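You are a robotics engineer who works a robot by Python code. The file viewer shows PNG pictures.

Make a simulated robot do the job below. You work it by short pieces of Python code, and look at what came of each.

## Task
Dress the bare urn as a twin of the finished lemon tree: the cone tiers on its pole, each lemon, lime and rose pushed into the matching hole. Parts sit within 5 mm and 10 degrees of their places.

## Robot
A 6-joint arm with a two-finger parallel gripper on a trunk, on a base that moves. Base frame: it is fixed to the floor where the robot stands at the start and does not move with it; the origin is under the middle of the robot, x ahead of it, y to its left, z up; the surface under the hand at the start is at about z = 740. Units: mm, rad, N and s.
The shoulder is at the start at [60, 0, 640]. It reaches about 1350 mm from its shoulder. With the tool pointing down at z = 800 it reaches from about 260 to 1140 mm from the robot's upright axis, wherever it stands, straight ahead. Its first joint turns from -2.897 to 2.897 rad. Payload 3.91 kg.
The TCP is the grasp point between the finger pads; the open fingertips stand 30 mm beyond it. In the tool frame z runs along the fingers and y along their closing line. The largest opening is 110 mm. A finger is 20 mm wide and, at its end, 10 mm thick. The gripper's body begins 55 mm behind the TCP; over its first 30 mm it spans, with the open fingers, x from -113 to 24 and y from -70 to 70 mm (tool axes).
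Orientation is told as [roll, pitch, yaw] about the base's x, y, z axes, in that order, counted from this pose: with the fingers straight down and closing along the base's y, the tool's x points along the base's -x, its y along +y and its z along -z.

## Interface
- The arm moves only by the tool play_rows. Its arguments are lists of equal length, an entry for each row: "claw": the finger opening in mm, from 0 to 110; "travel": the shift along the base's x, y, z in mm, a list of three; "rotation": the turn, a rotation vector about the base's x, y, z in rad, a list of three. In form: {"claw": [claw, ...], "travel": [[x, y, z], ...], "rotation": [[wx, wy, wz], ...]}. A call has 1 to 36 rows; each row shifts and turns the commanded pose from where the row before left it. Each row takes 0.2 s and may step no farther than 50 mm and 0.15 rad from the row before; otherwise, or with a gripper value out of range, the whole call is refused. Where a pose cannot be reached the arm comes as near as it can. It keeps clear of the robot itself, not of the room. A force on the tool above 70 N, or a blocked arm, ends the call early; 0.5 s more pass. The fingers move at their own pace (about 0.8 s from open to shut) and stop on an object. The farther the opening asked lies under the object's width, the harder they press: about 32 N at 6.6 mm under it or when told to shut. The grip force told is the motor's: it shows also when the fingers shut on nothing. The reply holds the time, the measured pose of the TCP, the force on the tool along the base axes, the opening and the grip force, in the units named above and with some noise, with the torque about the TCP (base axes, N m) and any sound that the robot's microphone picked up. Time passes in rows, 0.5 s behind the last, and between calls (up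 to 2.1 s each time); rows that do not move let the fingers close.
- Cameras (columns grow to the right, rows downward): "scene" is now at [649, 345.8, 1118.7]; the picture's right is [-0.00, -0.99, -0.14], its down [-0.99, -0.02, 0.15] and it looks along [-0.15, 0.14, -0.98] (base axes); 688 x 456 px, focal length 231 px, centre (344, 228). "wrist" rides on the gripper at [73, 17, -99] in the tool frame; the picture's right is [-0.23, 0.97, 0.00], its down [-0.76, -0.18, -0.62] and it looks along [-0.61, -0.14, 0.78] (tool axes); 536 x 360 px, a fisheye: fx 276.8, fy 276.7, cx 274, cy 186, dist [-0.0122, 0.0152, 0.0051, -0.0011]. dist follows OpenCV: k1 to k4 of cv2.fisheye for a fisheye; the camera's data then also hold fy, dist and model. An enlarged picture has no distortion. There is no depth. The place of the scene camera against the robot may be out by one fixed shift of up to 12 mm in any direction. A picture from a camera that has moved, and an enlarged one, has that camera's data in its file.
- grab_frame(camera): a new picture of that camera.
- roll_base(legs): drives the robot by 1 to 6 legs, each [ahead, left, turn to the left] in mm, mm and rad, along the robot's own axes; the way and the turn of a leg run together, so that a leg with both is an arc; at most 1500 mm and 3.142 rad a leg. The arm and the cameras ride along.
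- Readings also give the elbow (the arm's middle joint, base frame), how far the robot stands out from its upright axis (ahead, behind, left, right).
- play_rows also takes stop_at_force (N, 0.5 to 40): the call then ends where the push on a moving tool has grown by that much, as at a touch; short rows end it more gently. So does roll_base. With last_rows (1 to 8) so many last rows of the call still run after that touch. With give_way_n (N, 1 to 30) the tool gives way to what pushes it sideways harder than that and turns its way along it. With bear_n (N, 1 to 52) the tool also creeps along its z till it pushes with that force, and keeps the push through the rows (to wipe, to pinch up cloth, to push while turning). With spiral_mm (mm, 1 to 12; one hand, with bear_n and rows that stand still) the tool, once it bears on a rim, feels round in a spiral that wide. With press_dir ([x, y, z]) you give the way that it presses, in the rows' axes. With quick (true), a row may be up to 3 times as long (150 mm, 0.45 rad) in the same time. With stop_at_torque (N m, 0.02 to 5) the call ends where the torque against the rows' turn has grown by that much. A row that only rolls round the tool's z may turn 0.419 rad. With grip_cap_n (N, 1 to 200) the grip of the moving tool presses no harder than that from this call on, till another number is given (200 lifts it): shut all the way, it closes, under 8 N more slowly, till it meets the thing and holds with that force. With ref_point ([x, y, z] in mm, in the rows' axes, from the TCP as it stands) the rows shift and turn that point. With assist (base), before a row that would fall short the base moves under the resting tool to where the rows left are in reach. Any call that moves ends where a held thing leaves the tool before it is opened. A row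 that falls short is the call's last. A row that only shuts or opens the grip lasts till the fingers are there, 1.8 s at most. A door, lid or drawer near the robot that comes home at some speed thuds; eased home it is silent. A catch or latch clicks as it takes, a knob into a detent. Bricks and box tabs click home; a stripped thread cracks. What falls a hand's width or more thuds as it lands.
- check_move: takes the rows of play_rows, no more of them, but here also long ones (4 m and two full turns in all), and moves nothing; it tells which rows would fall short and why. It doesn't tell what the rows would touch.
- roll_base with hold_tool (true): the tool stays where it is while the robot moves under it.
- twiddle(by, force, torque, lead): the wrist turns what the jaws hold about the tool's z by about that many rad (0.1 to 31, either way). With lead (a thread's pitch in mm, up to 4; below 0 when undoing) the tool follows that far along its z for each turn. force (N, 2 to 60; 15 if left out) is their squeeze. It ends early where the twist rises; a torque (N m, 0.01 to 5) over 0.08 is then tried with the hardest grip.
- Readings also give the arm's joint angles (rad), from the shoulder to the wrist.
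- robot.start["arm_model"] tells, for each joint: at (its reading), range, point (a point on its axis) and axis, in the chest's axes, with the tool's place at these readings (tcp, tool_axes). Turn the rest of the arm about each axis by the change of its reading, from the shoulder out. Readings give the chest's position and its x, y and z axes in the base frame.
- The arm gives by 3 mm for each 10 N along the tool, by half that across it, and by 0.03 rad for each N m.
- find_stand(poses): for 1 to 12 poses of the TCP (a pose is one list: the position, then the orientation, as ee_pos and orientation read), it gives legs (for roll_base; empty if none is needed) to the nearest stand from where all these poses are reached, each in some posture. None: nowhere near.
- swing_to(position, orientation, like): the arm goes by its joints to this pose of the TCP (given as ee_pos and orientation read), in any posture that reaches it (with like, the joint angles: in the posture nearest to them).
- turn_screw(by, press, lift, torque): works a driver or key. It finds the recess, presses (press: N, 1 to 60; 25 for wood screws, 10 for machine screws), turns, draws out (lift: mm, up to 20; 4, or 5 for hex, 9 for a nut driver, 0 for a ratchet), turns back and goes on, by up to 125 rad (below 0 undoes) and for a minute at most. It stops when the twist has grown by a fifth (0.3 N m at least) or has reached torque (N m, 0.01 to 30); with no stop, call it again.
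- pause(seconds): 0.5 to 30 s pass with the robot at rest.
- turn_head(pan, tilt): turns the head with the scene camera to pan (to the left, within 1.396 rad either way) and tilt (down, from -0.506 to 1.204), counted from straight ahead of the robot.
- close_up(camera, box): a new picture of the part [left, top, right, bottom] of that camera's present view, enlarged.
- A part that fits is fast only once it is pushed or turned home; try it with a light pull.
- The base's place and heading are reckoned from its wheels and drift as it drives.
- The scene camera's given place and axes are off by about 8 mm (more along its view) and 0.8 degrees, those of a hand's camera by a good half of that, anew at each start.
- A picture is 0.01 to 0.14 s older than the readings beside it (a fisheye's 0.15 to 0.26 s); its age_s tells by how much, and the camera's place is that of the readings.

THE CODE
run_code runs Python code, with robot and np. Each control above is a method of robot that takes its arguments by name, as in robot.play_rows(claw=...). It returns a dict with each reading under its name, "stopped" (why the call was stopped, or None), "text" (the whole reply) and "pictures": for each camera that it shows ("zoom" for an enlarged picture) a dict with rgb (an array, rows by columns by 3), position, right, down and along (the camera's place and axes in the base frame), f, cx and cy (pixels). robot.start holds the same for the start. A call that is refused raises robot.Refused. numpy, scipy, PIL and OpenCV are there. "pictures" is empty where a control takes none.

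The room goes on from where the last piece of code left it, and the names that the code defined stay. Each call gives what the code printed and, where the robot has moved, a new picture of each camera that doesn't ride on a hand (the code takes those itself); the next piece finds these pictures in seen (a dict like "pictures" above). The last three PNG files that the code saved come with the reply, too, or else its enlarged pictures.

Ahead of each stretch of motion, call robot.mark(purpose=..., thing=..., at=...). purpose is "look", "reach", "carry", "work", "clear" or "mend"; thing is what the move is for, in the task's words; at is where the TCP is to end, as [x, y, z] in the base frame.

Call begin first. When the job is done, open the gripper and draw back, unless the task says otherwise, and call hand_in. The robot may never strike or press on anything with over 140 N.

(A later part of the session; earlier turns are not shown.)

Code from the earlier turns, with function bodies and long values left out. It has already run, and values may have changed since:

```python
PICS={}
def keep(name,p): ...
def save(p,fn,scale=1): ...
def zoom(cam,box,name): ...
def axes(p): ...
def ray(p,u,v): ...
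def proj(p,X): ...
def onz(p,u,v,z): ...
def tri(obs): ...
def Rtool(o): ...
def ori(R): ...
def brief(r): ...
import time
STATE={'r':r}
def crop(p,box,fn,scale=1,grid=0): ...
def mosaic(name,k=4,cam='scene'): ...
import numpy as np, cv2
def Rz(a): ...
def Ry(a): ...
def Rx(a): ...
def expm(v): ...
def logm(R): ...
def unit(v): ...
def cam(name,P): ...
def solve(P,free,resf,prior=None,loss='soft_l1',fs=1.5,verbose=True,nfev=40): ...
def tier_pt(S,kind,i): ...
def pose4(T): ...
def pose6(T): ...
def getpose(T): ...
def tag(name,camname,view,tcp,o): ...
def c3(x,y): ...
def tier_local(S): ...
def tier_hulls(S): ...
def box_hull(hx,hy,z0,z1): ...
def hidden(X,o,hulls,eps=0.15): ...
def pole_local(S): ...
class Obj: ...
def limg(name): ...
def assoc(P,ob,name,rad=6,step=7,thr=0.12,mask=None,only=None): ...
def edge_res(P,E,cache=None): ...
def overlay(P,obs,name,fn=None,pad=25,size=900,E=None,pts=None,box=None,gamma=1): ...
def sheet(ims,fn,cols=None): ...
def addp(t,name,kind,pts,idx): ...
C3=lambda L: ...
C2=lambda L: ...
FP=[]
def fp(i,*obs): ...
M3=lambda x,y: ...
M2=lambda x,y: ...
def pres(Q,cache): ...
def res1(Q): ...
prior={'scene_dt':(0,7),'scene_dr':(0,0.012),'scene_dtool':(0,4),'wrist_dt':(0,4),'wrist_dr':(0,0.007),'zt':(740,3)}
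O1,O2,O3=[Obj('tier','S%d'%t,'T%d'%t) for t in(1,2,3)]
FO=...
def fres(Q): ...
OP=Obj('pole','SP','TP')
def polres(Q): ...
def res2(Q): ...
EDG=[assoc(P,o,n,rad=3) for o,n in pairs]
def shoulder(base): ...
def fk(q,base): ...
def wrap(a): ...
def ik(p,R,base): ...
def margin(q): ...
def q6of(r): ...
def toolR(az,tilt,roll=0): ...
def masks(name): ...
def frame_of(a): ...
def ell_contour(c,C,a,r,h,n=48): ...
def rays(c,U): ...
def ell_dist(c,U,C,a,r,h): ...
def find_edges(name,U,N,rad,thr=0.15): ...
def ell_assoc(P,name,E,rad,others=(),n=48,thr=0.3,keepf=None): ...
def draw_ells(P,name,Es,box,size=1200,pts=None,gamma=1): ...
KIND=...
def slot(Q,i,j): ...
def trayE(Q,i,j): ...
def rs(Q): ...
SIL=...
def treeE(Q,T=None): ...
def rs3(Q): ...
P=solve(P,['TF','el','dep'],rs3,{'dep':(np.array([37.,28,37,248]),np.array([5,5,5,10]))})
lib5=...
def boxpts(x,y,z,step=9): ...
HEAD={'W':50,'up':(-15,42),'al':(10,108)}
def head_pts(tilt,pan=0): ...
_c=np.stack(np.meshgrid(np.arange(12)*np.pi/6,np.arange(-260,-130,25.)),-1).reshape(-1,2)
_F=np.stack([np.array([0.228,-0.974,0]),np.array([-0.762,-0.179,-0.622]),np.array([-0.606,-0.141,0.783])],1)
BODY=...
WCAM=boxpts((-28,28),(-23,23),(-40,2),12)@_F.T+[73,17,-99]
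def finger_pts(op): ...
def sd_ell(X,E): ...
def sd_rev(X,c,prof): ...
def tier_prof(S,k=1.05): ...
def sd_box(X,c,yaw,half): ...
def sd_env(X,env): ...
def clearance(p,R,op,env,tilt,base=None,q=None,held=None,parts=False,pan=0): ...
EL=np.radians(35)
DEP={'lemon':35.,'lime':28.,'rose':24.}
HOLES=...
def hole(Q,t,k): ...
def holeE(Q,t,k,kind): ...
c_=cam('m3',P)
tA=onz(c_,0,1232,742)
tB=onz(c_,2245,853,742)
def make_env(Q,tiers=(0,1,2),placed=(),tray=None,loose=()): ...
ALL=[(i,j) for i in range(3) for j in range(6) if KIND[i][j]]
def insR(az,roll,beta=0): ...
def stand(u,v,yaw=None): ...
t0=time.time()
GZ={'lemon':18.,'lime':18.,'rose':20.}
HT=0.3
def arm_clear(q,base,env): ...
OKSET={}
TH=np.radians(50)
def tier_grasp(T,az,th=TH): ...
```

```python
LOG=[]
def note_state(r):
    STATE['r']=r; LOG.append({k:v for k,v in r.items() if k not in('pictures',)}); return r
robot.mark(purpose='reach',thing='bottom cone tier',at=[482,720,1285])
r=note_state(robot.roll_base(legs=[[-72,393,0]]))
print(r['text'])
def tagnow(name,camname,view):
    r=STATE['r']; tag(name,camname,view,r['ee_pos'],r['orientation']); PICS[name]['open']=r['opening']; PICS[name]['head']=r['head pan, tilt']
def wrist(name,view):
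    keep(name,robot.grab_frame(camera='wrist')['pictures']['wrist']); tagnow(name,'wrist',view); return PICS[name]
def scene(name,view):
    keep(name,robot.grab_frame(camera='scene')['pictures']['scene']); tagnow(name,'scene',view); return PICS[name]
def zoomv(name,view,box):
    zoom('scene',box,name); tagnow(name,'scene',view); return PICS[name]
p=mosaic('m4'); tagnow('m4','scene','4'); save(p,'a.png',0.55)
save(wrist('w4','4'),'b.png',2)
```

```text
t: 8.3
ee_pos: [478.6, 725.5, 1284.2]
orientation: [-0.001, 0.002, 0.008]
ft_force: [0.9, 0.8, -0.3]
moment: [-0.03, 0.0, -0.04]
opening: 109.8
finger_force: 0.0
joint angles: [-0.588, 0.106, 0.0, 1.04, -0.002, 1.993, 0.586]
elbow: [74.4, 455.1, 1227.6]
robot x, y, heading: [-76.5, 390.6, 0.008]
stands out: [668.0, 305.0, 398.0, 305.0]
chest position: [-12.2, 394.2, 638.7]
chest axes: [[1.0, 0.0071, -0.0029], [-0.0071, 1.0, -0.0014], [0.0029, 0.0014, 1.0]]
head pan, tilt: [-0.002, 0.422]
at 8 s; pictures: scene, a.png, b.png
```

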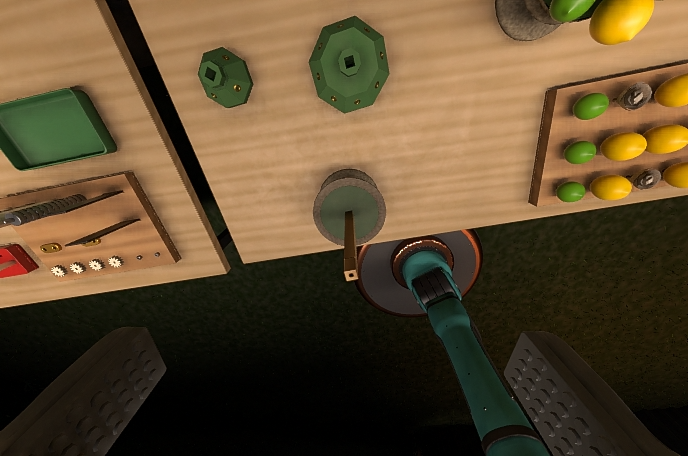

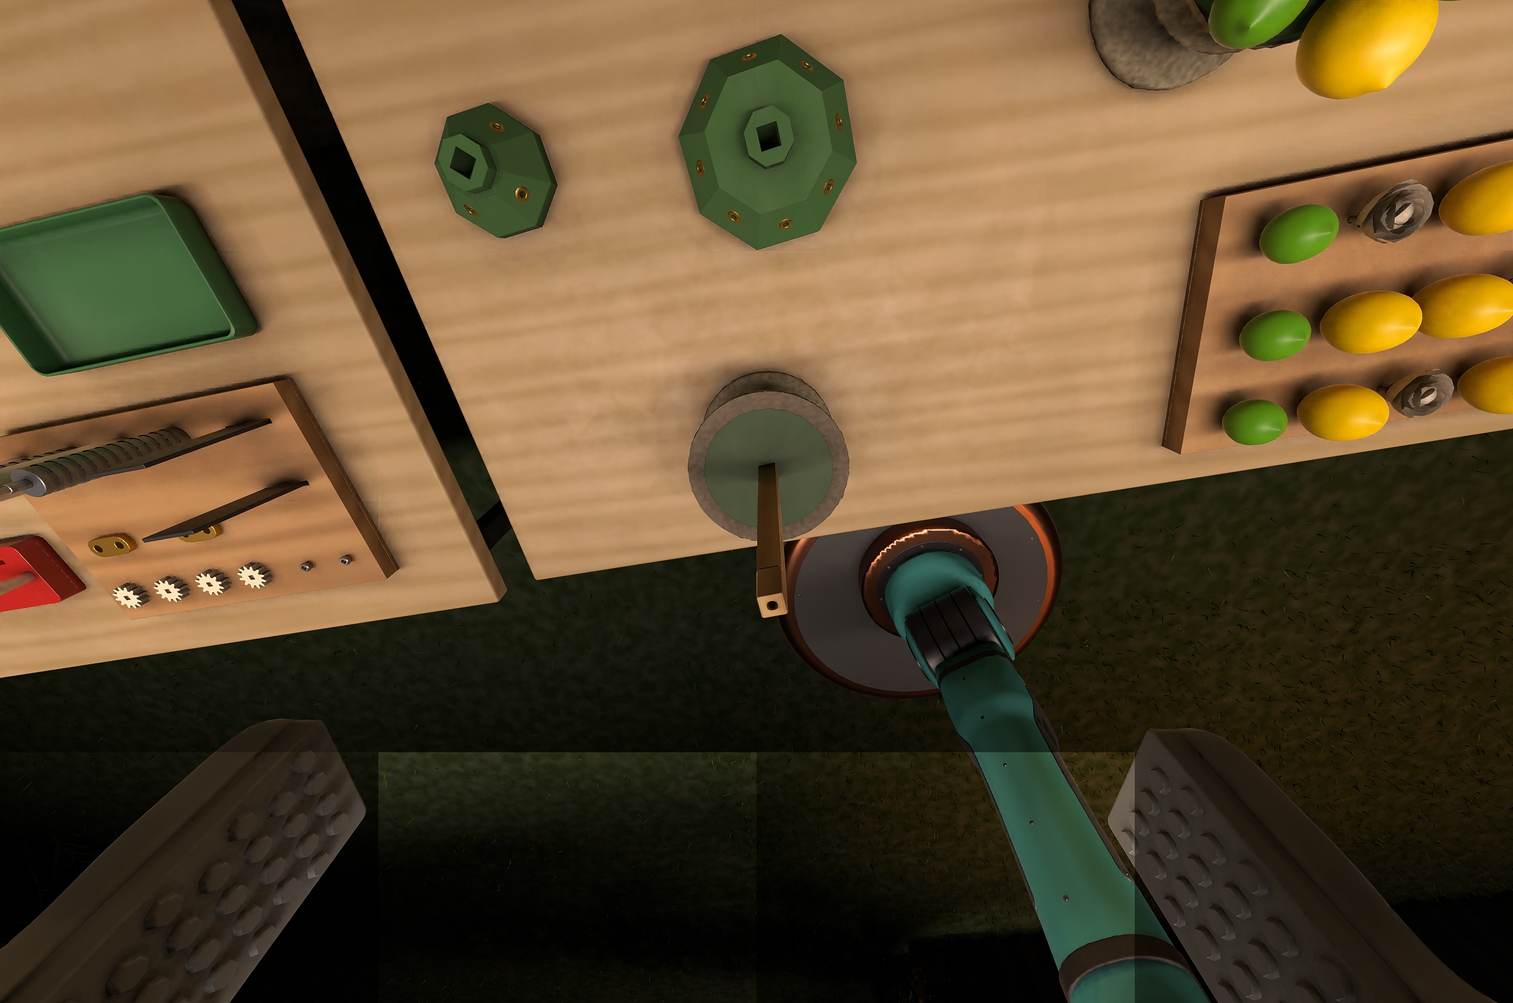

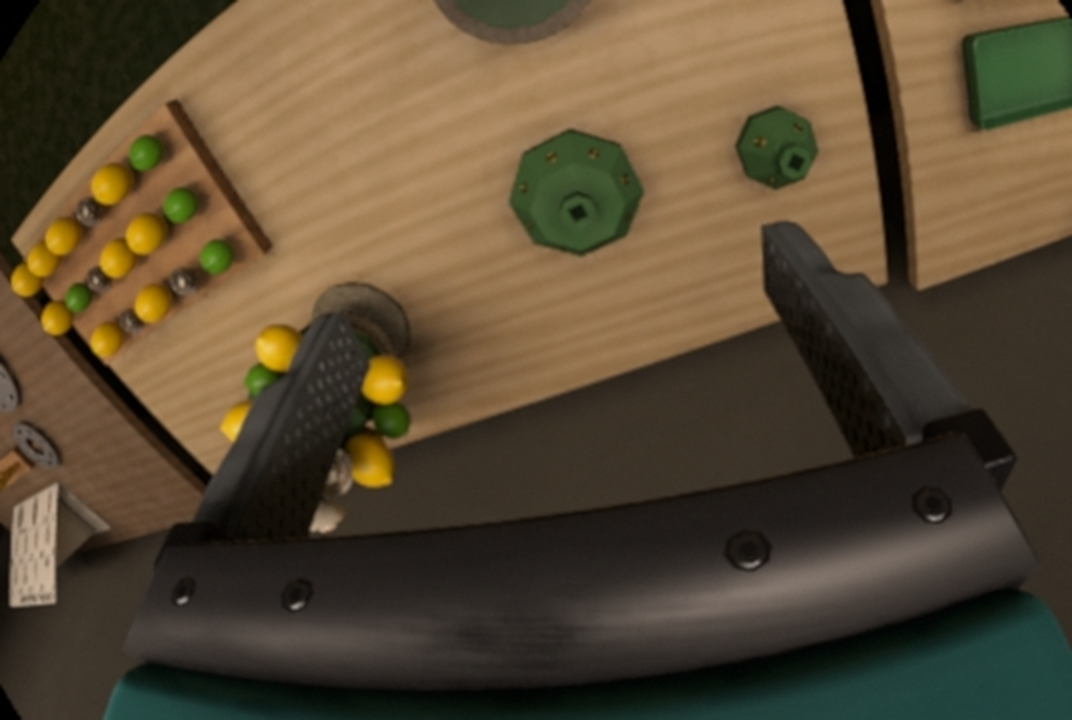

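```python
for n in PICS:
    if PICS[n].get('view') in('0','1','2','3'): PICS[n]['old']=True
def cam(name,P):
    p=PICS[name]; R=np.stack([p['right'],p['down'],p['along']],1); pos=np.array(p['position'],float)
    k=p['cam']
    pos=pos+R@P[k+'_dt']
    if k=='scene': pos=pos+p['Rt']@P['scene_dtool']
    R=R@expm(P[k+'_dr'])
    v='v_'+p['view']
    if v in P:
        dR=expm(P[v][3:]); pos=p['tcp']+dR@(pos-p['tcp'])+P[v][:3]; R=dR@R
    if p.get('old'):
        dR=Rz(P['old'][3]); pos=dR@(pos-[500,500,0])+[500,500,0]+P['old'][:3]; R=dR@R
    q={kk:p[kk] for kk in ('f','cx','cy','fy','dist','model') if kk in p}
    q.update(position=pos,right=R[:,0],down=R[:,1],along=R[:,2])
    return q
P['old']=np.zeros(4); prior['old']=(0,np.array([10,10,1.5,0.02]))
def fres(Q):
    out=[]; Q=dict(Q); Q['old']=np.zeros(4)
    for n,sx,sy,u,sg in FO:
        p=PICS[n]; Q2={k:v for k,v in Q.items() if not k.startswith('v_')}
        X=p['tcp']+p['Rt']@np.array([sx*Q['fing'][0],sy*(p.get('open',109.8)/2+Q['fing'][1]),Q['fing'][2]])
        out.append((proj(cam(n,Q2),X)[0]-u)/sg)
    return out
zoomv('z4_pole','4',[293,195,408,290])
sheet([overlay(P,[O1],'m4',size=500),overlay(P,[O3],'m4',size=500),overlay(P,[OP],'z4_pole',size=500,pad=60),overlay(P,[O1],'w4',size=500)],'a.png',2)
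save(PICS['z4_pole'],'b.png',2)
crop('m4',[2050,280,2752,880],'c.png',2,50)
```

```text
at 8 s; pictures: a.png, b.png, c.png
```

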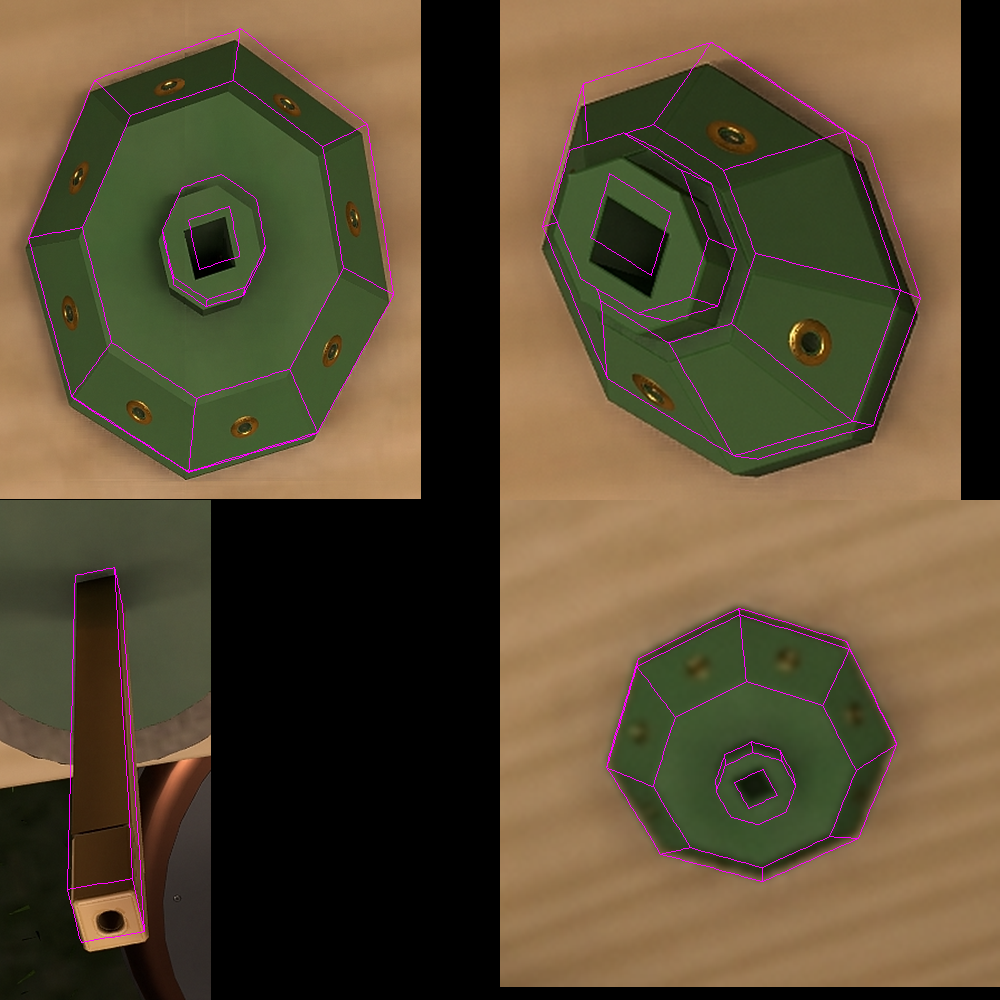

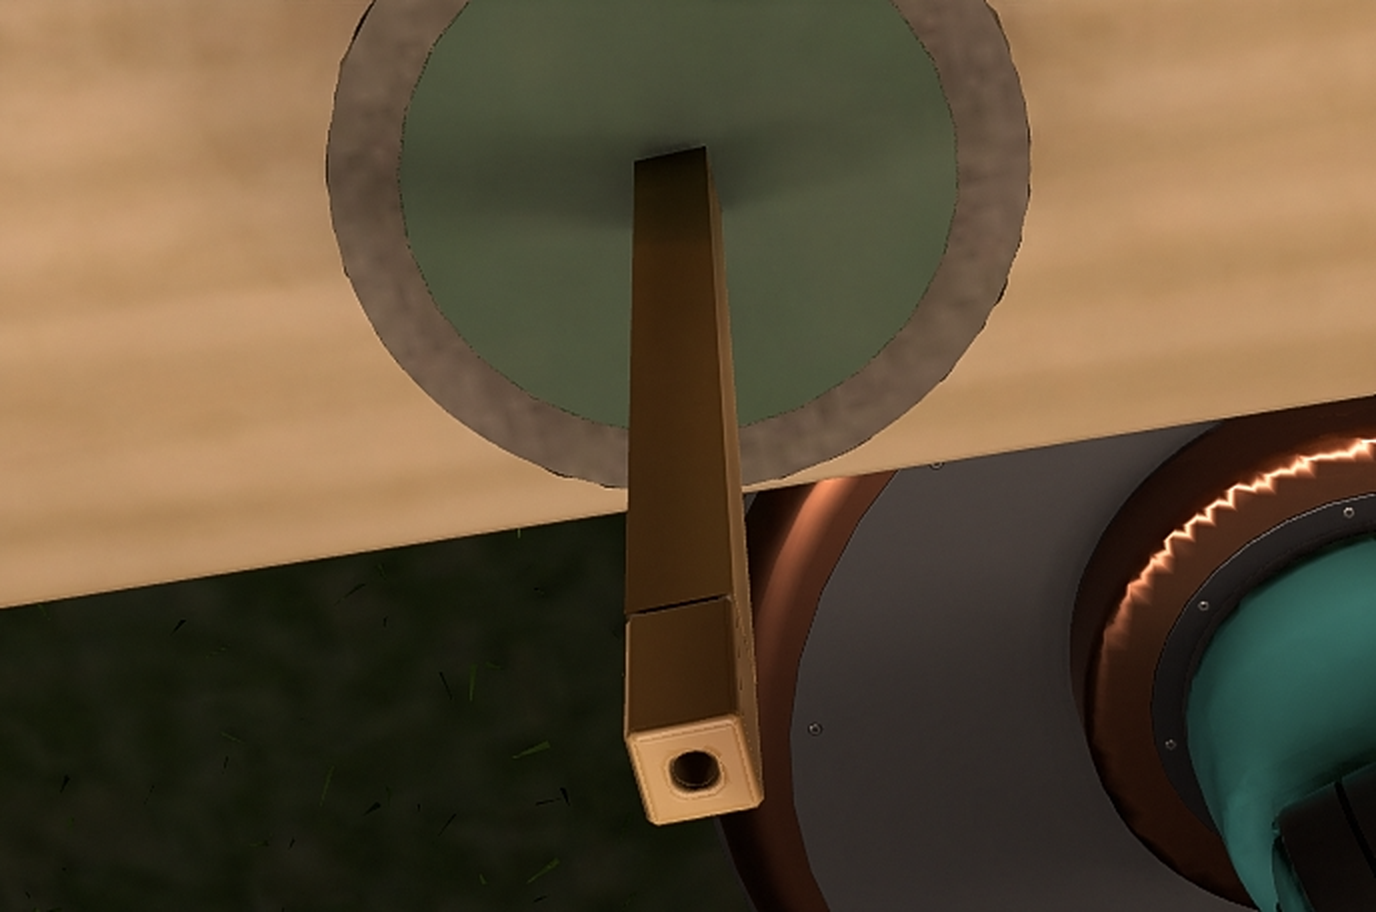

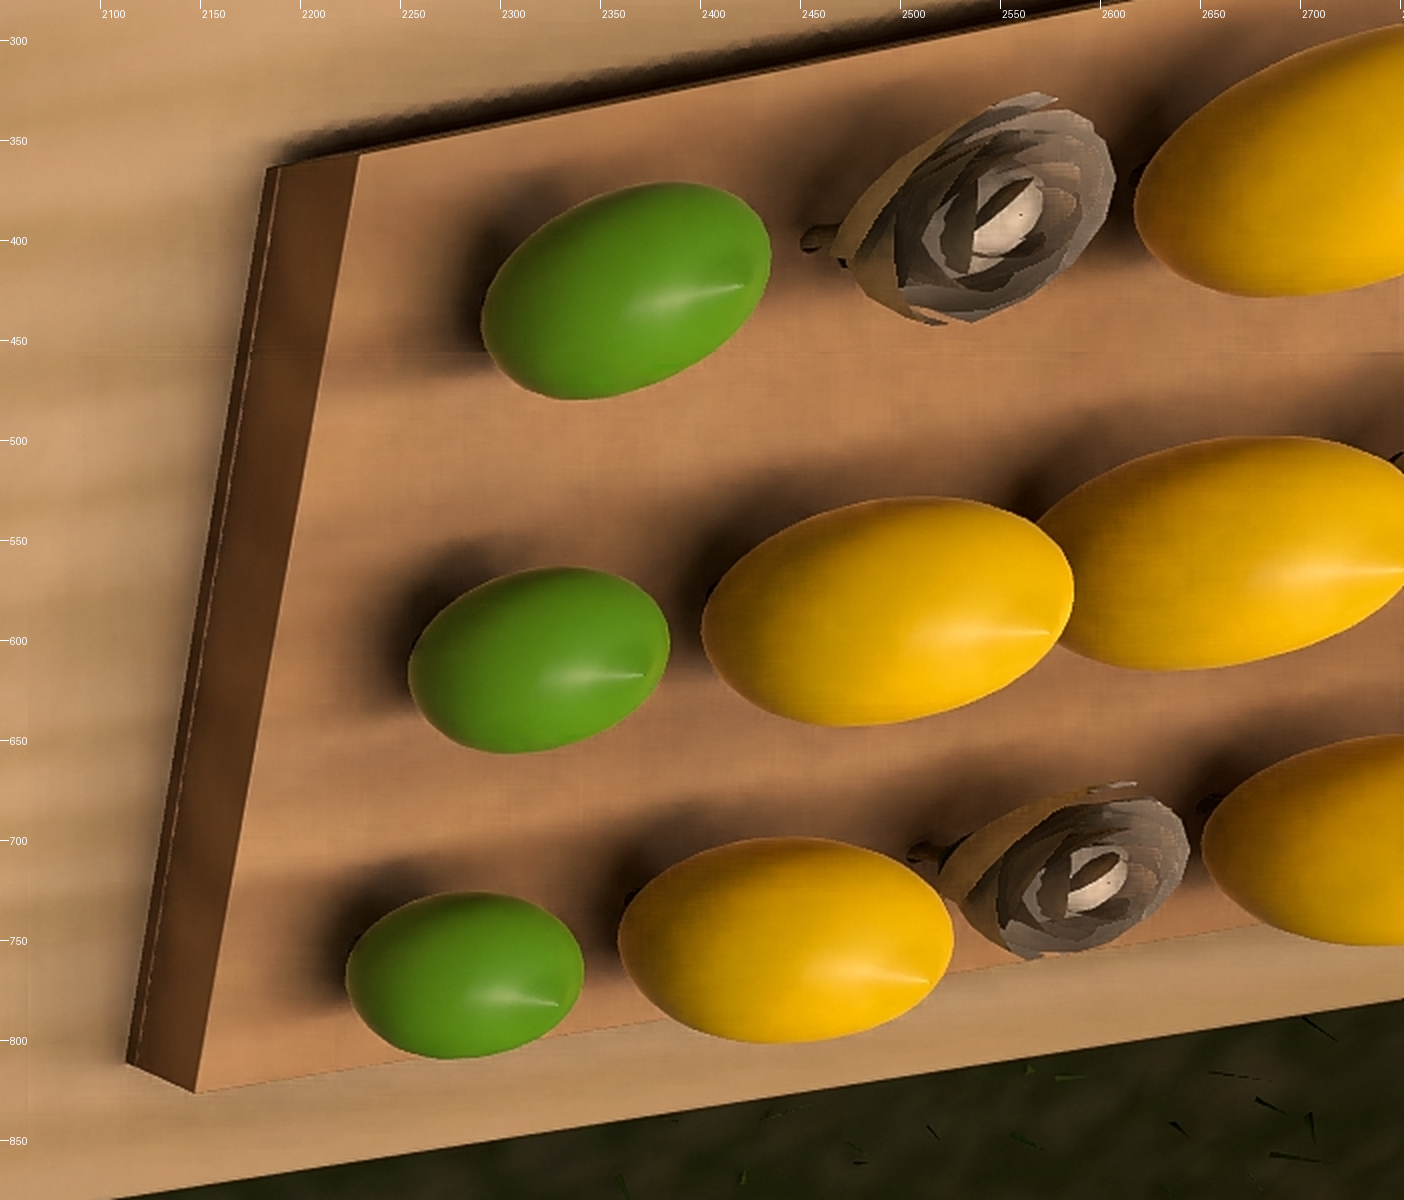

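```python
for n in('s0','s1','m2','m3','z3_pole','m4','z4_pole','w0','w3','w4'):
    p=PICS[n]; print(n,(np.array(p['position'])-p['tcp'])@p['Rt'],logm(p['Rt'].T@axes(p)).round(4),p['position'],p['along'],p['age_s'])
for i in range(3):
    z=robot.grab_frame(camera='scene'); p=z['pictures']['scene']; print(p['position'],p['along'],p['right'],{k:v for k,v in z.items() if k not in('pictures',)})
```

```text
s0 [-93.566  16.3   -16.887] [-0.23   0.001 -1.575] [ 649.   345.8 1118.7] [-0.149  0.143 -0.979] 0.019
s1 [-142.427  -34.873  -36.515] [ 0.508  0.041 -1.593] [ 698.   294.8 1137.9] [ 0.293 -0.329 -0.898] 0.046
m2 [-142.13   -34.47   -35.215] [ 0.508  0.04  -1.593] [ 696.8  293.2 1319.8] [ 0.293 -0.329 -0.898] 0.047
m3 [-61.867  -0.233 -16.423] [-0.33   0.331 -1.545] [ 616.6  327.4 1301. ] [-0.411 -0.003 -0.912] 0.024
z3_pole [-61.867  -0.233 -16.423] [-0.33   0.331 -1.545] [ 616.6  327.4 1301. ] [-0.411 -0.003 -0.912] 0.024
m4 [-61.558  -1.309 -16.722] [-0.329  0.332 -1.544] [ 540.2  724.7 1300.8] [-0.411 -0.006 -0.912] 0.018
z4_pole [-61.558  -1.309 -16.722] [-0.329  0.332 -1.544] [ 540.2  724.7 1300.8] [-0.411 -0.006 -0.912] 0.018
w0 [ 73.398  17.7   -98.953] [-0.479 -0.603  1.724] [ 482.2  347.2 1201.1] [ 0.606 -0.141 -0.783] 0.205
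w3 [ 74.096  18.104 -98.088] [-0.478 -0.602  1.723] [ 480.8  345.9 1382.9] [ 0.605 -0.142 -0.783] 0.176
w4 [ 73.772  15.392 -96.968] [-0.478 -0.606  1.725] [ 404.9  740.4 1381.3] [ 0.607 -0.14  -0.782] 0.204
[ 540.2  724.7 1300.8] [-0.411 -0.006 -0.912] [ 0.007 -1.     0.003] {'stopped': None, 'text': 'taken', 'taken': ''}
[ 540.2  724.7 1300.8] [-0.411 -0.006 -0.912] [ 0.007 -1.     0.003] {'stopped': None, 'text': 'taken', 'taken': ''}
[ 540.2  724.7 1300.8] [-0.411 -0.006 -0.912] [ 0.007 -1.     0.003] {'stopped': None, 'text': 'taken', 'taken': ''}
at 8 s; pictures: none, as the robot has not moved
```

```python
M4=lambda x,y:('m4',2050+x/2,280+y/2)
for i,o in (('trayA',M4(359,155)),('trayC',M4(195,1093))): FP.append((i,o[0],np.array(o[1:])))
def quick_pose(P,obs,name,rads=(14,7,4)):
    """fit a temporary view shift so that edges can be found"""
    Q=dict(P); v='v_'+PICS[name]['view']; Q[v]=P.get(v,np.zeros(6)).copy()
    for rad in rads:
        Es=[assoc(Q,o,name,rad=rad) for o in obs]
        Q=solve(Q,[v],lambda q:[edge_res(q,E) for E in Es],{v:(0,np.array([3,3,3,.005,.005,.005]))},verbose=False,fs=1.0)
    return Q
Q=quick_pose(P,[O1,O3,OP],'m4'); print(Q['v_4'])
new=[assoc(Q,O1,'m4',rad=3),assoc(Q,O3,'m4',rad=3),assoc(Q,OP,'z4_pole',rad=5),assoc(P,O1,'w4',rad=3),assoc(P,O3,'w4',rad=3)]
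EDG+=new
VS=np.array([.5,.5,.5,.001,.001,.001])
for v in '01234': P['v_'+v]=np.zeros(6); prior['v_'+v]=(0,VS)
SILS=[(n,ij,U) for n,ij,U in SIL if len(U) and n in('m3','m2')]+[('m4',ij,ell_assoc(Q,'m4',trayE(Q,*ij),5)) for ij in[(0,0),(1,0),(2,0),(2,1)]]
SILS=[(n,ij,U[::2]) for n,ij,U in SILS]
def res3(Q):
    C={n:cam(n,Q) for n in set(x[0] for x in SILS)}
    return res2(Q)+[0.7*ell_dist(C[n],U,*trayE(Q,*ij)) for n,ij,U in SILS]
free=['scene_dt','scene_dr','scene_dtool','wrist_dt','wrist_dr','fing','zt','old','S1','S2','S3','T1','T2','T3','SP','TP','TR','lemon','lime']+[k for k in P if k[0]=='X' or k.startswith('v_')]
t0=time.time(); P=solve(P,free,res3,prior,fs=1.0,nfev=15); print(time.time()-t0)
print([(E[1],len(E[2]),np.median(np.abs(edge_res(P,E))).round(2)) for E in EDG])
sheet([overlay(P,[O1],'m4',size=500),overlay(P,[O3],'m4',size=500),overlay(P,[OP],'z4_pole',size=500,box=[280,270,420,430]),overlay(P,[O1],'w4',size=500)],'a.png',2)
```

```text
[ 3.335  0.769  0.08  -0.002 -0.001 -0.007]
rms 0.51 n 3995
   scene_dt [ 0.938  2.877 -6.388] +- [2.082 1.212 0.957]
   scene_dr [-0.012 -0.014 -0.005] +- [0.001 0.001 0.001]
   scene_dtool [-3.493 -2.898  3.537] +- [1.565 2.083 1.201]
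   wrist_dt [-0.891 -1.003  7.334] +- [0.644 0.722 1.092]
   wrist_dr [-0.001 -0.004 -0.001] +- [0.002 0.002 0.001]
   fing [ 9.221  0.76  29.482] +- [0.315 0.544 0.683]
   zt 741.9501 +- [1.992]
   old [-0.015 -0.023  0.026  0.   ] +- [4.382 1.573 0.78  0.011]
   S1 [74.95  15.537 49.771 51.562 18.98  67.526  8.345 62.203 33.955] +- [0.269 0.161 0.18  0.229 0.076 0.281 0.06  0.283 0.276]
   S2 [56.849 15.531 31.404 51.891 18.803 67.437  8.399 44.322 33.871] +- [0.223 0.467 0.152 0.476 0.117 0.35  0.122 0.358 0.902]
   S3 [48.755 16.289 23.782 51.802 18.919 67.785  8.385 36.206 34.243] +- [0.177 0.124 0.099 0.214 0.079 0.261 0.068 0.403 0.322]
   T1 [641.453 715.643 741.913   0.269] +- [3.831 1.98  1.993 0.012]
   T2 [863.929 167.766 741.811   0.024] +- [7.275 4.893 2.001 0.012]
   T3 [623.72  967.827 741.976  -0.542] +- [4.959 2.009 2.001 0.012]
   SP [  7.847 109.435 320.512] +- [0.043 0.561 1.163]
   TP [367.623 713.763 741.966   0.224] +- [3.812 1.453 1.994 0.013]
   TR [571.218 256.766   0.181  85.047  74.773] +- [6.312 2.067 0.012 0.321 0.279]
   lemon [ 26.311  33.631 810.195] +- [0.128 0.336 1.875]
   lime [ 22.443  25.819 802.696] +- [0.124 0.447 1.876]
   XtrayA [603.778 303.895 772.458] +- [5.903 2.201 2.903]
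   XtrayB [ 686.539 -144.649  767.294] +- [10.432  6.189  5.824]
   XtrayC [358.791 258.897 770.576] +- [6.331 2.344 2.171]
   XtrayH [ 640.218 -111.157  770.048] +- [10.055  4.787  4.516]
   XtipB [641.313 355.266 922.855] +- [5.471 2.437 2.434]
   XtipML [676.013 434.874 994.784] +- [4.874 2.71  2.038]
   v_0 [-0.006  0.038  0.049 -0.    -0.     0.   ] +- [0.346 0.353 0.464 0.001 0.001 0.001]
   v_1 [-0.129  0.095 -0.021  0.     0.    -0.   ] +- [0.43  0.421 0.469 0.001 0.001 0.001]
   v_2 [-0.049 -0.105 -0.043  0.     0.    -0.   ] +- [0.411 0.411 0.468 0.001 0.001 0.001]
   v_3 [-0.006 -0.02   0.028  0.    -0.     0.   ] +- [0.401 0.343 0.446 0.001 0.001 0.001]
   v_4 [ 1.933 -0.148 -0.424 -0.001 -0.003 -0.006] +- [3.725 0.532 0.675 0.001 0.001 0.011]
13.015028715133667
[('m3', 384, np.float64(0.11)), ('m3', 339, np.float64(0.21)), ('m2', 248, np.float64(0.2)), ('s1', 69, np.float64(0.18)), ('z0_tiers', 321, np.float64(0.11)), ('z0_tiers', 251, np.float64(0.19)), ('w0', 75, np.float64(0.25)), ('w0', 50, np.float64(0.41)), ('w3', 59, np.float64(0.34)), ('w3', 42, np.float64(0.36)), ('w3', 24, np.float64(0.42)), ('z3_pole', 76, np.float64(0.26)), ('z0_urn', 31, np.float64(0.47)), ('m4', 382, np.float64(0.11)), ('m4', 343, np.float64(0.26)), ('z4_pole', 79, np.float64(0.57)), ('w4', 75, np.float64(0.48)), ('w4', 53, np.float64(0.74))]
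at 8 s; pictures: a.png
```

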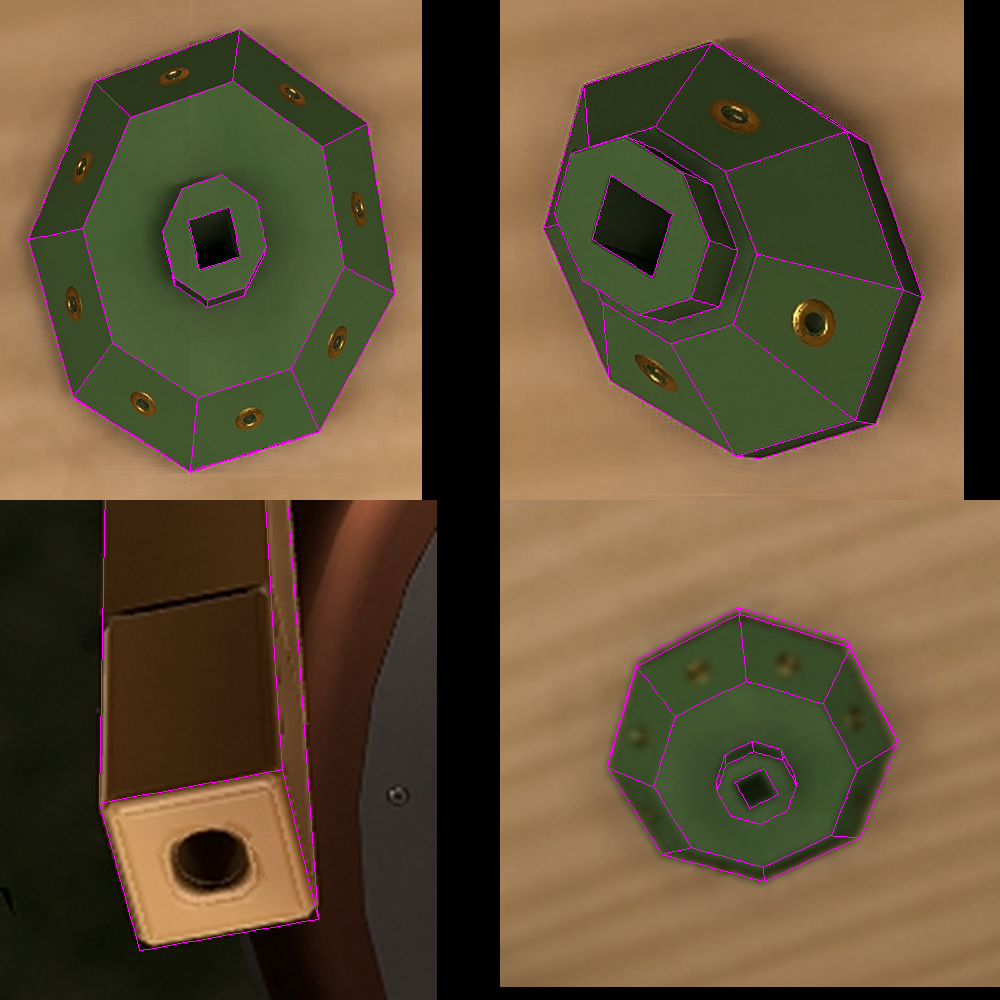

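```python
lib6 = r'''
def solve(P,free,resf,prior=None,fs=1.0,verbose=True,nfev=8,**kw):
    prior=prior or {}
    sizes=[np.size(P[k]) for k in free]; x=np.concatenate([np.ravel(P[k]) for k in free]).astype(float)
    m=x.copy(); w=np.full(len(x),1e-6); i=0
    for k,n in zip(free,sizes):
        if k in prior: m[i:i+n]=prior[k][0]; w[i:i+n]=1/np.asarray(prior[k][1],float)**2
        i+=n
    def unpack(x):
        Q=dict(P); i=0
        for k,n in zip(free,sizes):
            Q[k]=x[i:i+n].copy() if np.ndim(P[k]) else float(x[i]); i+=n
        return Q
    f=lambda x:np.concatenate([np.ravel(a) for a in resf(unpack(x))])
    cost=lambda r,x:np.sum(fs*fs*np.log1p((r/fs)**2))+np.sum(w*(x-m)**2)
    r=f(x)
    for it in range(nfev):
        J=np.stack([(f(x+1e-5*e)-r)/1e-5 for e in np.eye(len(x))],1); dx=np.zeros(len(x))
        for j in range(12):
            rr=r+J@dx; ww=1/(1+(rr/fs)**2) if(j or it) else 1/np.sqrt(1+(rr/fs)**2); Hs=(J*ww[:,None]).T@J+np.diag(w)
            dx=-np.linalg.solve(Hs,(J*ww[:,None]).T@r+w*(x-m))
        c0=cost(r,x); a=1
        while a>0.01:
            r2=f(x+a*dx)
            if cost(r2,x+a*dx)<=c0: break
            a/=2
        else: break
        x=x+a*dx; r=r2
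        if c0-cost(r,x)<1e-4*c0: break
    Q=unpack(x); sd=np.sqrt(np.abs(np.diag(np.linalg.inv(Hs))))
    if verbose:
        print('med',np.median(np.abs(r)).round(3),'n',len(r),'it',it); i=0
        for k,n in zip(free,sizes):
            if verbose is True or k in verbose: print('  ',k,np.round(Q[k],4).tolist(),'+-',np.round(sd[i:i+n],4).tolist())
            i+=n
    return Q
'''
open('lib6.py','w').write(lib6); exec(lib6)
t0=time.time(); P=solve(P,free,res3,prior,fs=1.0); print(time.time()-t0)
print([(E[1],len(E[2]),np.median(np.abs(edge_res(P,E))).round(2)) for E in EDG])
```

```text
med 0.189 n 3942 it 2
   scene_dt [1.0751, 2.7488, -6.1961] +- [1.8807, 1.1257, 0.8941]
   scene_dr [-0.0123, -0.0145, -0.0042] +- [0.0007, 0.0007, 0.0013]
   scene_dtool [-3.3367, -2.9358, 3.199] +- [1.3743, 1.8828, 1.1121]
   wrist_dt [-0.7674, -0.7629, 6.9451] +- [0.6732, 0.7009, 0.9679]
   wrist_dr [0.0001, -0.0048, -0.0006] +- [0.0018, 0.0017, 0.0013]
   fing [9.2342, 0.6205, 29.2608] +- [0.303, 0.3844, 0.6679]
   zt 740.8578 +- [1.7785]
   old [-2.6077, -0.4093, -0.4817, 0.0058] +- [0.9542, 1.3904, 0.6471, 0.0012]
   S1 [75.0717, 15.5247, 49.8614, 51.6717, 19.0166, 67.6499, 8.36, 62.2956, 33.9987] +- [0.2369, 0.1567, 0.1589, 0.2106, 0.069, 0.2545, 0.0589, 0.2587, 0.2666]
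   S2 [56.8936, 15.5626, 31.3998, 52.054, 18.8093, 67.5862, 8.406, 44.3482, 34.0496] +- [0.202, 0.4542, 0.1409, 0.456, 0.11, 0.3195, 0.1199, 0.3461, 0.8765]
   S3 [48.8531, 16.3538, 23.8333, 51.9385, 18.9651, 67.9652, 8.4053, 36.3309, 34.3752] +- [0.157, 0.1187, 0.0894, 0.1948, 0.0712, 0.234, 0.0651, 0.3749, 0.307]
   T1 [638.0514, 716.875, 740.8929, 0.2738] +- [0.9398, 0.7028, 1.7818, 0.0018]
   T2 [863.0435, 169.399, 740.7674, 0.0286] +- [1.6896, 1.9331, 1.7905, 0.0026]
   T3 [619.1567, 969.6034, 740.9167, -0.5384] +- [0.9937, 1.0718, 1.7879, 0.002]
   SP [7.8726, 109.9933, 321.2194] +- [0.0394, 0.5157, 1.0291]
   TP [363.9163, 713.4967, 740.8578, 0.2289] +- [0.9242, 0.6344, 1.7813, 0.0059]
   TR [569.8011, 257.0922, 0.1864, 85.0333, 74.72] +- [1.153, 1.5855, 0.0017, 0.2852, 0.248]
   lemon [26.3035, 33.626, 809.8558] +- [0.1169, 0.3205, 1.682]
   lime [22.4744, 25.7148, 802.3085] +- [0.1147, 0.4292, 1.681]
   XtrayA [601.8805, 304.542, 769.8346] +- [1.1552, 1.4934, 1.8475]
   XtrayB [686.7757, -142.17, 768.5125] +- [1.8341, 5.1473, 5.2572]
   XtrayC [357.1341, 258.1979, 770.28] +- [1.3423, 1.7024, 1.9704]
   XtrayH [640.5177, -109.8619, 770.1102] +- [1.702, 4.1832, 4.3915]
   XtipB [639.5214, 355.5141, 923.3611] +- [1.1486, 1.4339, 2.2949]
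   XtipML [673.8675, 435.619, 994.4344] +- [1.125, 1.3934, 1.8524]
   v_0 [0.1281, 0.1582, 0.0342, -0.0004, -0.0002, 0.0] +- [0.3418, 0.3485, 0.4494, 0.0006, 0.0007, 0.0006]
   v_1 [-0.2487, 0.1065, -0.0506, 0.0002, 0.0004, -0.0001] +- [0.4118, 0.4088, 0.4625, 0.0009, 0.0009, 0.0009]
   v_2 [-0.0506, -0.2603, -0.0557, 0.0001, 0.0004, -0.0003] +- [0.403, 0.3964, 0.459, 0.0008, 0.0008, 0.0007]
   v_3 [0.1647, -0.0054, 0.0186, 0.0004, -0.0001, 0.0003] +- [0.3963, 0.3389, 0.4337, 0.0006, 0.0006, 0.0006]
   v_4 [0.0065, 0.001, 0.0297, -0.0001, -0.0004, -0.0] +- [0.4994, 0.4994, 0.4746, 0.0007, 0.0007, 0.001]
5.229983329772949
[('m3', 384, np.float64(0.1)), ('m3', 339, np.float64(0.19)), ('m2', 248, np.float64(0.2)), ('s1', 69, np.float64(0.16)), ('z0_tiers', 321, np.float64(0.11)), ('z0_tiers', 251, np.float64(0.18)), ('w0', 75, np.float64(0.29)), ('w0', 50, np.float64(0.35)), ('w3', 59, np.float64(0.37)), ('w3', 42, np.float64(0.39)), ('w3', 24, np.float64(0.51)), ('z3_pole', 76, np.float64(0.28)), ('z0_urn', 31, np.float64(0.43)), ('m4', 382, np.float64(0.09)), ('m4', 343, np.float64(0.2)), ('z4_pole', 79, np.float64(0.52)), ('w4', 75, np.float64(0.51)), ('w4', 53, np.float64(0.75))]
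at 8 s; pictures: none, as the robot has not moved
```

```python
lib7 = r'''
def cur():
    r=STATE['r']; return np.array(r['ee_pos'],float),Rtool(r['orientation'])
def cur_base():
    r=STATE['r']; c=np.array(r['chest position']); ax=np.array(r['chest axes'])[0]; y=np.arctan2(ax[1],ax[0])
    return np.array([c[0]-60*np.cos(y),c[1]-60*np.sin(y),y])
def ikn(p,R,base,like):
    so=ik(p,R,base)
    if not so: raise ValueError('no ik %s'%p)
    return min(so,key=lambda q:np.abs(q-like).sum())
def prof(t,T,ramp):
    ramp=min(ramp,T/2); v=1/(T-ramp); t=np.clip(t,0,T)
    up=lambda x:v*(x/2-ramp/(2*np.pi)*np.sin(np.pi*x/ramp))
    return np.where(t<ramp,up(t),np.where(t>T-ramp,1-up(T-t),v*(t-ramp/2)))
def plan(segs,start=None,q0=None,base=None):
    """segs: dicts p,R,mode(J|L|C),v(mm/s),lap(s of overlap with the one before),claw ; returns poses at 0.2 s"""
    base=BASE if base is None else base
    p0,R0=cur() if start is None else start
    q=ikn(p0,R0,base,q6of(STATE['r']) if q0 is None else q0); qs=q.copy(); items=[]; p,R=p0,R0
    for s_ in segs:
        p1=np.array(s_['p'],float); R1=s_.get('R',R); mode=s_.get('mode','J'); S=np.linspace(0,1,25)
        if mode=='L':
            w=logm(R1@R.T); Qs=[q]
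            for a in S[1:]: Qs.append(ikn(p+a*(p1-p),expm(a*w)@R,base,Qs[-1]))
            Qs=np.array(Qs)
        else:
            q1=ik(p1,R1,base)[s_.get('branch',0)]; Qs=q+S[:,None]*(q1-q)
        F=[fk(x,base)[:2] for x in Qs]; Pp=np.array([f[0] for f in F])
        if mode=='C': Pp=p+S[:,None]*(p1-p)
        ln=np.linalg.norm(np.diff(Pp,axis=0),axis=1).max()*24; an=max(np.linalg.norm(logm(b[1]@a[1].T)) for a,b in zip(F[:-1],F[1:]))*24
        jm=np.abs(np.diff(Qs,axis=0)).max()*24
        Tc=max(ln/s_.get('v',225),an/0.69,jm/1.1,0.05); ramp=min(s_.get('ramp',0.6),Tc)
        items.append((Qs,Pp,Tc+ramp,ramp,s_.get('lap',0.),s_.get('claw'))); q=Qs[-1]; p,R=p1,R1
    for k in np.arange(1,2,0.03):
        t0=0; st=[]
        for it in items: t0=max(t0-it[4]*k,0); st.append(t0); t0+=it[2]*k
        Tt=max(a+it[2]*k for a,it in zip(st,items)); n=int(np.ceil(Tt/0.2-0.05)); ts=np.linspace(0,Tt,n+1)
        Q=np.tile(qs,(n+1,1)); PP=np.tile(p0,(n+1,1)); cl=np.full(n+1,float(STATE['claw']))
        for a,(Qs,Pp,T,ramp,lap,claw) in zip(st,items):
            s_=prof((ts-a)/k,T,ramp); S=np.linspace(0,1,25)
            Q+=np.stack([np.interp(s_,S,Qs[:,j]) for j in range(6)],1)-Qs[0]
            PP+=np.stack([np.interp(s_,S,Pp[:,j]) for j in range(3)],1)-Pp[0]
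            if claw is not None: cl[s_>claw[1]]=claw[0]
        poses=[(pp,fk(x,base)[1]) for pp,x in zip(PP,Q)]
        tr=np.diff(PP,axis=0); ro=np.array([logm(b[1]@a[1].T) for a,b in zip(poses[:-1],poses[1:])])
        if np.linalg.norm(tr,axis=1).max()<49.5 and np.linalg.norm(ro,axis=1).max()<0.149: break
    Qr=[qs]
    for pp,RR in poses[1:]: Qr.append(ikn(pp,RR,base,Qr[-1]))
    return dict(poses=poses,q=np.array(Qr),travel=tr,rotation=ro,claw=cl[1:],n=n)
def review(pl,env,ht,held=None,op=None,skip=0,show=True):
    res=[]
    for i,((p,R),q) in enumerate(zip(pl['poses'],pl['q'])):
        if i<skip: continue
        o=op if op is not None else pl['claw'][max(i-1,0)]
        c=clearance(p,R,o,env,ht,BASE,q,held=held,parts=True); res.append((i,c))
    out={k:min([(c[k][0],c[k][1],i) for i,c in res]) for k in res[0][1]}
    mg=min(margin(q) for q in pl['q']); s6=np.abs(pl['q'][:,4]).min(); dq=np.abs(np.diff(pl['q'],axis=0)).max()
    if show: print('rows',pl['n'],'margin %.2f q6min %.2f dq %.2f'%(mg,s6,dq),out)
    return out,mg,s6,dq
def play(pl,pre=None,**kw):
    cl=[float(c) for c in pl['claw']]; tr=np.array(pl['travel']).tolist(); ro=np.array(pl['rotation']).tolist()
    r=note_state(robot.play_rows(claw=cl,travel=tr,rotation=ro,**kw)); STATE['claw']=cl[-1]
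    p,R=cur(); e=''
    if 'poses' in pl: e='err %s %s'%((p-pl['poses'][-1][0]).round(1),logm(R@pl['poses'][-1][1].T).round(3))
    print('t',r['t'],'pos',r['ee_pos'],'F',r['ft_force'],'M',r['moment'],'open',r['opening'],r['finger_force'],'stop',r['stopped'],e)
    known=('t:','ee_pos','orientation','ft_force','moment','opening','finger_force','joint angles','elbow','robot x','stands out','chest','head pan','joints allow')
    for l in r['text'].split('\n'):
        if not l.startswith(known): print('   >',l)
    return r
def addrows(pl,claw,n=1,front=False):
    z=np.zeros((n,3)); c=np.full(n,float(claw)); o=dict(pl)
    cat=(lambda a,b:np.concatenate([b,a])) if front else (lambda a,b:np.concatenate([a,b]))
    o['travel']=cat(pl['travel'],z); o['rotation']=cat(pl['rotation'],z); o['claw']=cat(pl['claw'],c); o['n']=pl['n']+n
    return o
'''
open('lib7.py','w').write(lib7); exec(lib7)
STATE['claw']=110; BASE=cur_base(); print(BASE)
def shift_old(X): return Rz(P['old'][3])@(X-[500,500,0])+[500,500,0]+P['old'][:3]
P['TF']=np.array([*shift_old(P['TF'][:3]),P['TF'][3]+P['old'][3]])
TH=np.radians(53)
az=P['T1'][3]+np.pi/4; pg,Rg=tier_grasp(P['T1'],az,TH)
env=make_env(P,tiers=(),tray=ALL,loose=(0,1,2))
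for ht in(0.3,0.42,0.5): print(ht,clearance(pg,Rg,60,env,ht,BASE,ik(pg,Rg,BASE)[0],parts=True), clearance(pg,Rg,60,[e for e in env if e[0]=='loose0'],ht,parts=True))
pp,Rp=tier_grasp(P['TP'][:3]+[0,0,P['SP'][1]],P['TP'][3]+np.pi/4,TH)
print(clearance(pp,Rp,60,env,0.0,BASE,ik(pp,Rp,BASE)[0],parts=True))
pre=pg-Rg[:,2]*45+[0,0,25]
pl=plan([dict(p=pre,R=Rg,mode='J',claw=(64,0.3))]); review(pl,env,0.42)
print(np.array([p for p,R in pl['poses']])[::2])
```

```text
[-72.198 393.774   0.007]
0.3 {'finger': (2.3, 'loose0'), 'body': (48.4, 'loose0'), 'wcam': (133.0, 'loose0'), 'head': (5.7, 'loose0'), 'upper': (232.0, 'table'), 'fore': (94.4, 'model')} {'finger': (2.3, 'loose0'), 'body': (48.4, 'loose0'), 'wcam': (133.0, 'loose0'), 'head': (5.7, 'loose0')}
0.42 {'finger': (2.3, 'loose0'), 'body': (48.4, 'loose0'), 'wcam': (133.0, 'loose0'), 'head': (4.4, 'loose0'), 'upper': (232.0, 'table'), 'fore': (94.4, 'model')} {'finger': (2.3, 'loose0'), 'body': (48.4, 'loose0'), 'wcam': (133.0, 'loose0'), 'head': (4.4, 'loose0')}
0.5 {'finger': (2.3, 'loose0'), 'body': (48.4, 'loose0'), 'wcam': (133.0, 'loose0'), 'head': (5.1, 'loose0'), 'upper': (232.0, 'table'), 'fore': (94.4, 'model')} {'finger': (2.3, 'loose0'), 'body': (48.4, 'loose0'), 'wcam': (133.0, 'loose0'), 'head': (5.1, 'loose0')}
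{'finger': (18.7, 'pole'), 'body': (35.6, 'pole'), 'wcam': (16.3, 'pole'), 'head': (32.7, 'urn'), 'upper': (262.1, 'table'), 'fore': (114.9, 'pole')}
rows 24 margin 0.02 q6min 0.69 dq 0.06 {'finger': (48.0, 'loose0', 24), 'body': (73.9, 'model', 24), 'wcam': (141.3, 'model', 24), 'head': (64.2, 'loose0', 24), 'upper': (234.7, 'table', 0), 'fore': (101.0, 'model', 24)}
[[ 478.6    725.5   1284.2  ]
 [ 484.478  729.835 1272.053]
 [ 502.394  743.19  1231.941]
 [ 518.609  754.787 1190.908]
 [ 533.076  763.265 1151.417]
 [ 546.681  768.051 1113.422]
 [ 559.998  768.419 1076.579]
 [ 573.228  763.29  1040.255]
 [ 586.081  752.221 1003.578]
 [ 597.755  734.661  965.704]
 [ 606.832  710.081  925.812]
 [ 611.409  680.272  885.516]
 [ 611.91   670.314  873.015]]
at 8 s; pictures: none, as the robot has not moved
```

```python
TH=np.radians(51.5)
def tier_grasp(T,az,th=None,off=4.0):
    th=TH if th is None else th
    R=toolR(az,th); tipc=np.array(T[:3])+[0,0,51.8+2.2+10*np.sin(th)]+off*np.array([np.cos(az),np.sin(az),0])
    return tipc-30*R[:,2],R
pg,Rg=tier_grasp(P['T1'],az)
print(clearance(pg,Rg,60,env,0.42,BASE,ik(pg,Rg,BASE)[0],parts=True))
pp,Rp=tier_grasp(P['TP'][:3]+[0,0,P['SP'][1]],P['TP'][3]+np.pi/4)
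print(clearance(pp,Rp,60,env,0.0,BASE,ik(pp,Rp,BASE)[0],parts=True))
pre=pg-Rg[:,2]*45+[0,0,20]
pl=plan([dict(p=pre,R=Rg,mode='J',claw=(64,0.3))]); review(pl,env,0.42)
ck=robot.check_move(claw=[float(c) for c in pl['claw']],travel=pl['travel'].tolist(),rotation=pl['rotation'].tolist()); print(ck['text'])
robot.mark(purpose='reach',thing='bottom cone tier',at=pg.round(1).tolist())
r=play(pl); print(r['text'])
p=mosaic('m5',3); tagnow('m5','scene','5'); wrist('w5','5')
sheet([overlay(P,[O1],'m5',size=1000,box=[0,0,2064,1368]),overlay(P,[O1],'w5',size=1000,box=[0,0,536,360])],'a.png',1)
```

```text
{'finger': (2.3, 'loose0'), 'body': (50.9, 'loose0'), 'wcam': (134.0, 'loose0'), 'head': (8.4, 'loose0'), 'upper': (232.5, 'table'), 'fore': (95.3, 'model')}
{'finger': (18.7, 'pole'), 'body': (36.3, 'pole'), 'wcam': (15.1, 'pole'), 'head': (37.0, 'urn'), 'upper': (262.1, 'table'), 'fore': (113.6, 'pole')}
rows 24 margin 0.02 q6min 0.68 dq 0.06 {'finger': (45.8, 'loose0', 24), 'body': (73.9, 'model', 24), 'wcam': (142.0, 'model', 24), 'head': (65.1, 'loose0', 24), 'upper': (234.7, 'table', 0), 'fore': (101.3, 'model', 24)}
every row is in reach
t 14.3 pos [611.3, 666.0, 870.3] F [0.4, 0.0, 0.3] M [0.04, -0.01, -0.01] open 64.1 0.0 stop None err [ 0.  -3.2  0.9] [-0.     0.001 -0.   ]
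t: 14.3
ee_pos: [611.3, 666.0, 870.3]
orientation: [-0.002, 0.898, -2.084]
ft_force: [0.4, 0.0, 0.3]
moment: [0.04, -0.01, -0.01]
opening: 64.1
finger_force: 0.0
joint angles: [-0.234, 0.028, 0.0, 2.063, 1.127, 0.686, 1.534]
elbow: [44.7, 408.2, 1233.0]
joints allow a turn about the tool's z of: [1.396, -4.538]
robot x, y, heading: [-76.5, 390.5, 0.008]
stands out: [739.0, 305.0, 317.0, 305.0]
chest position: [-12.3, 393.7, 639.4]
chest axes: [[1.0, 0.0069, -0.003], [-0.0069, 1.0, -0.0006], [0.003, 0.0006, 1.0]]
head pan, tilt: [-0.002, 0.422]
at 14 s; pictures: scene, a.png
```

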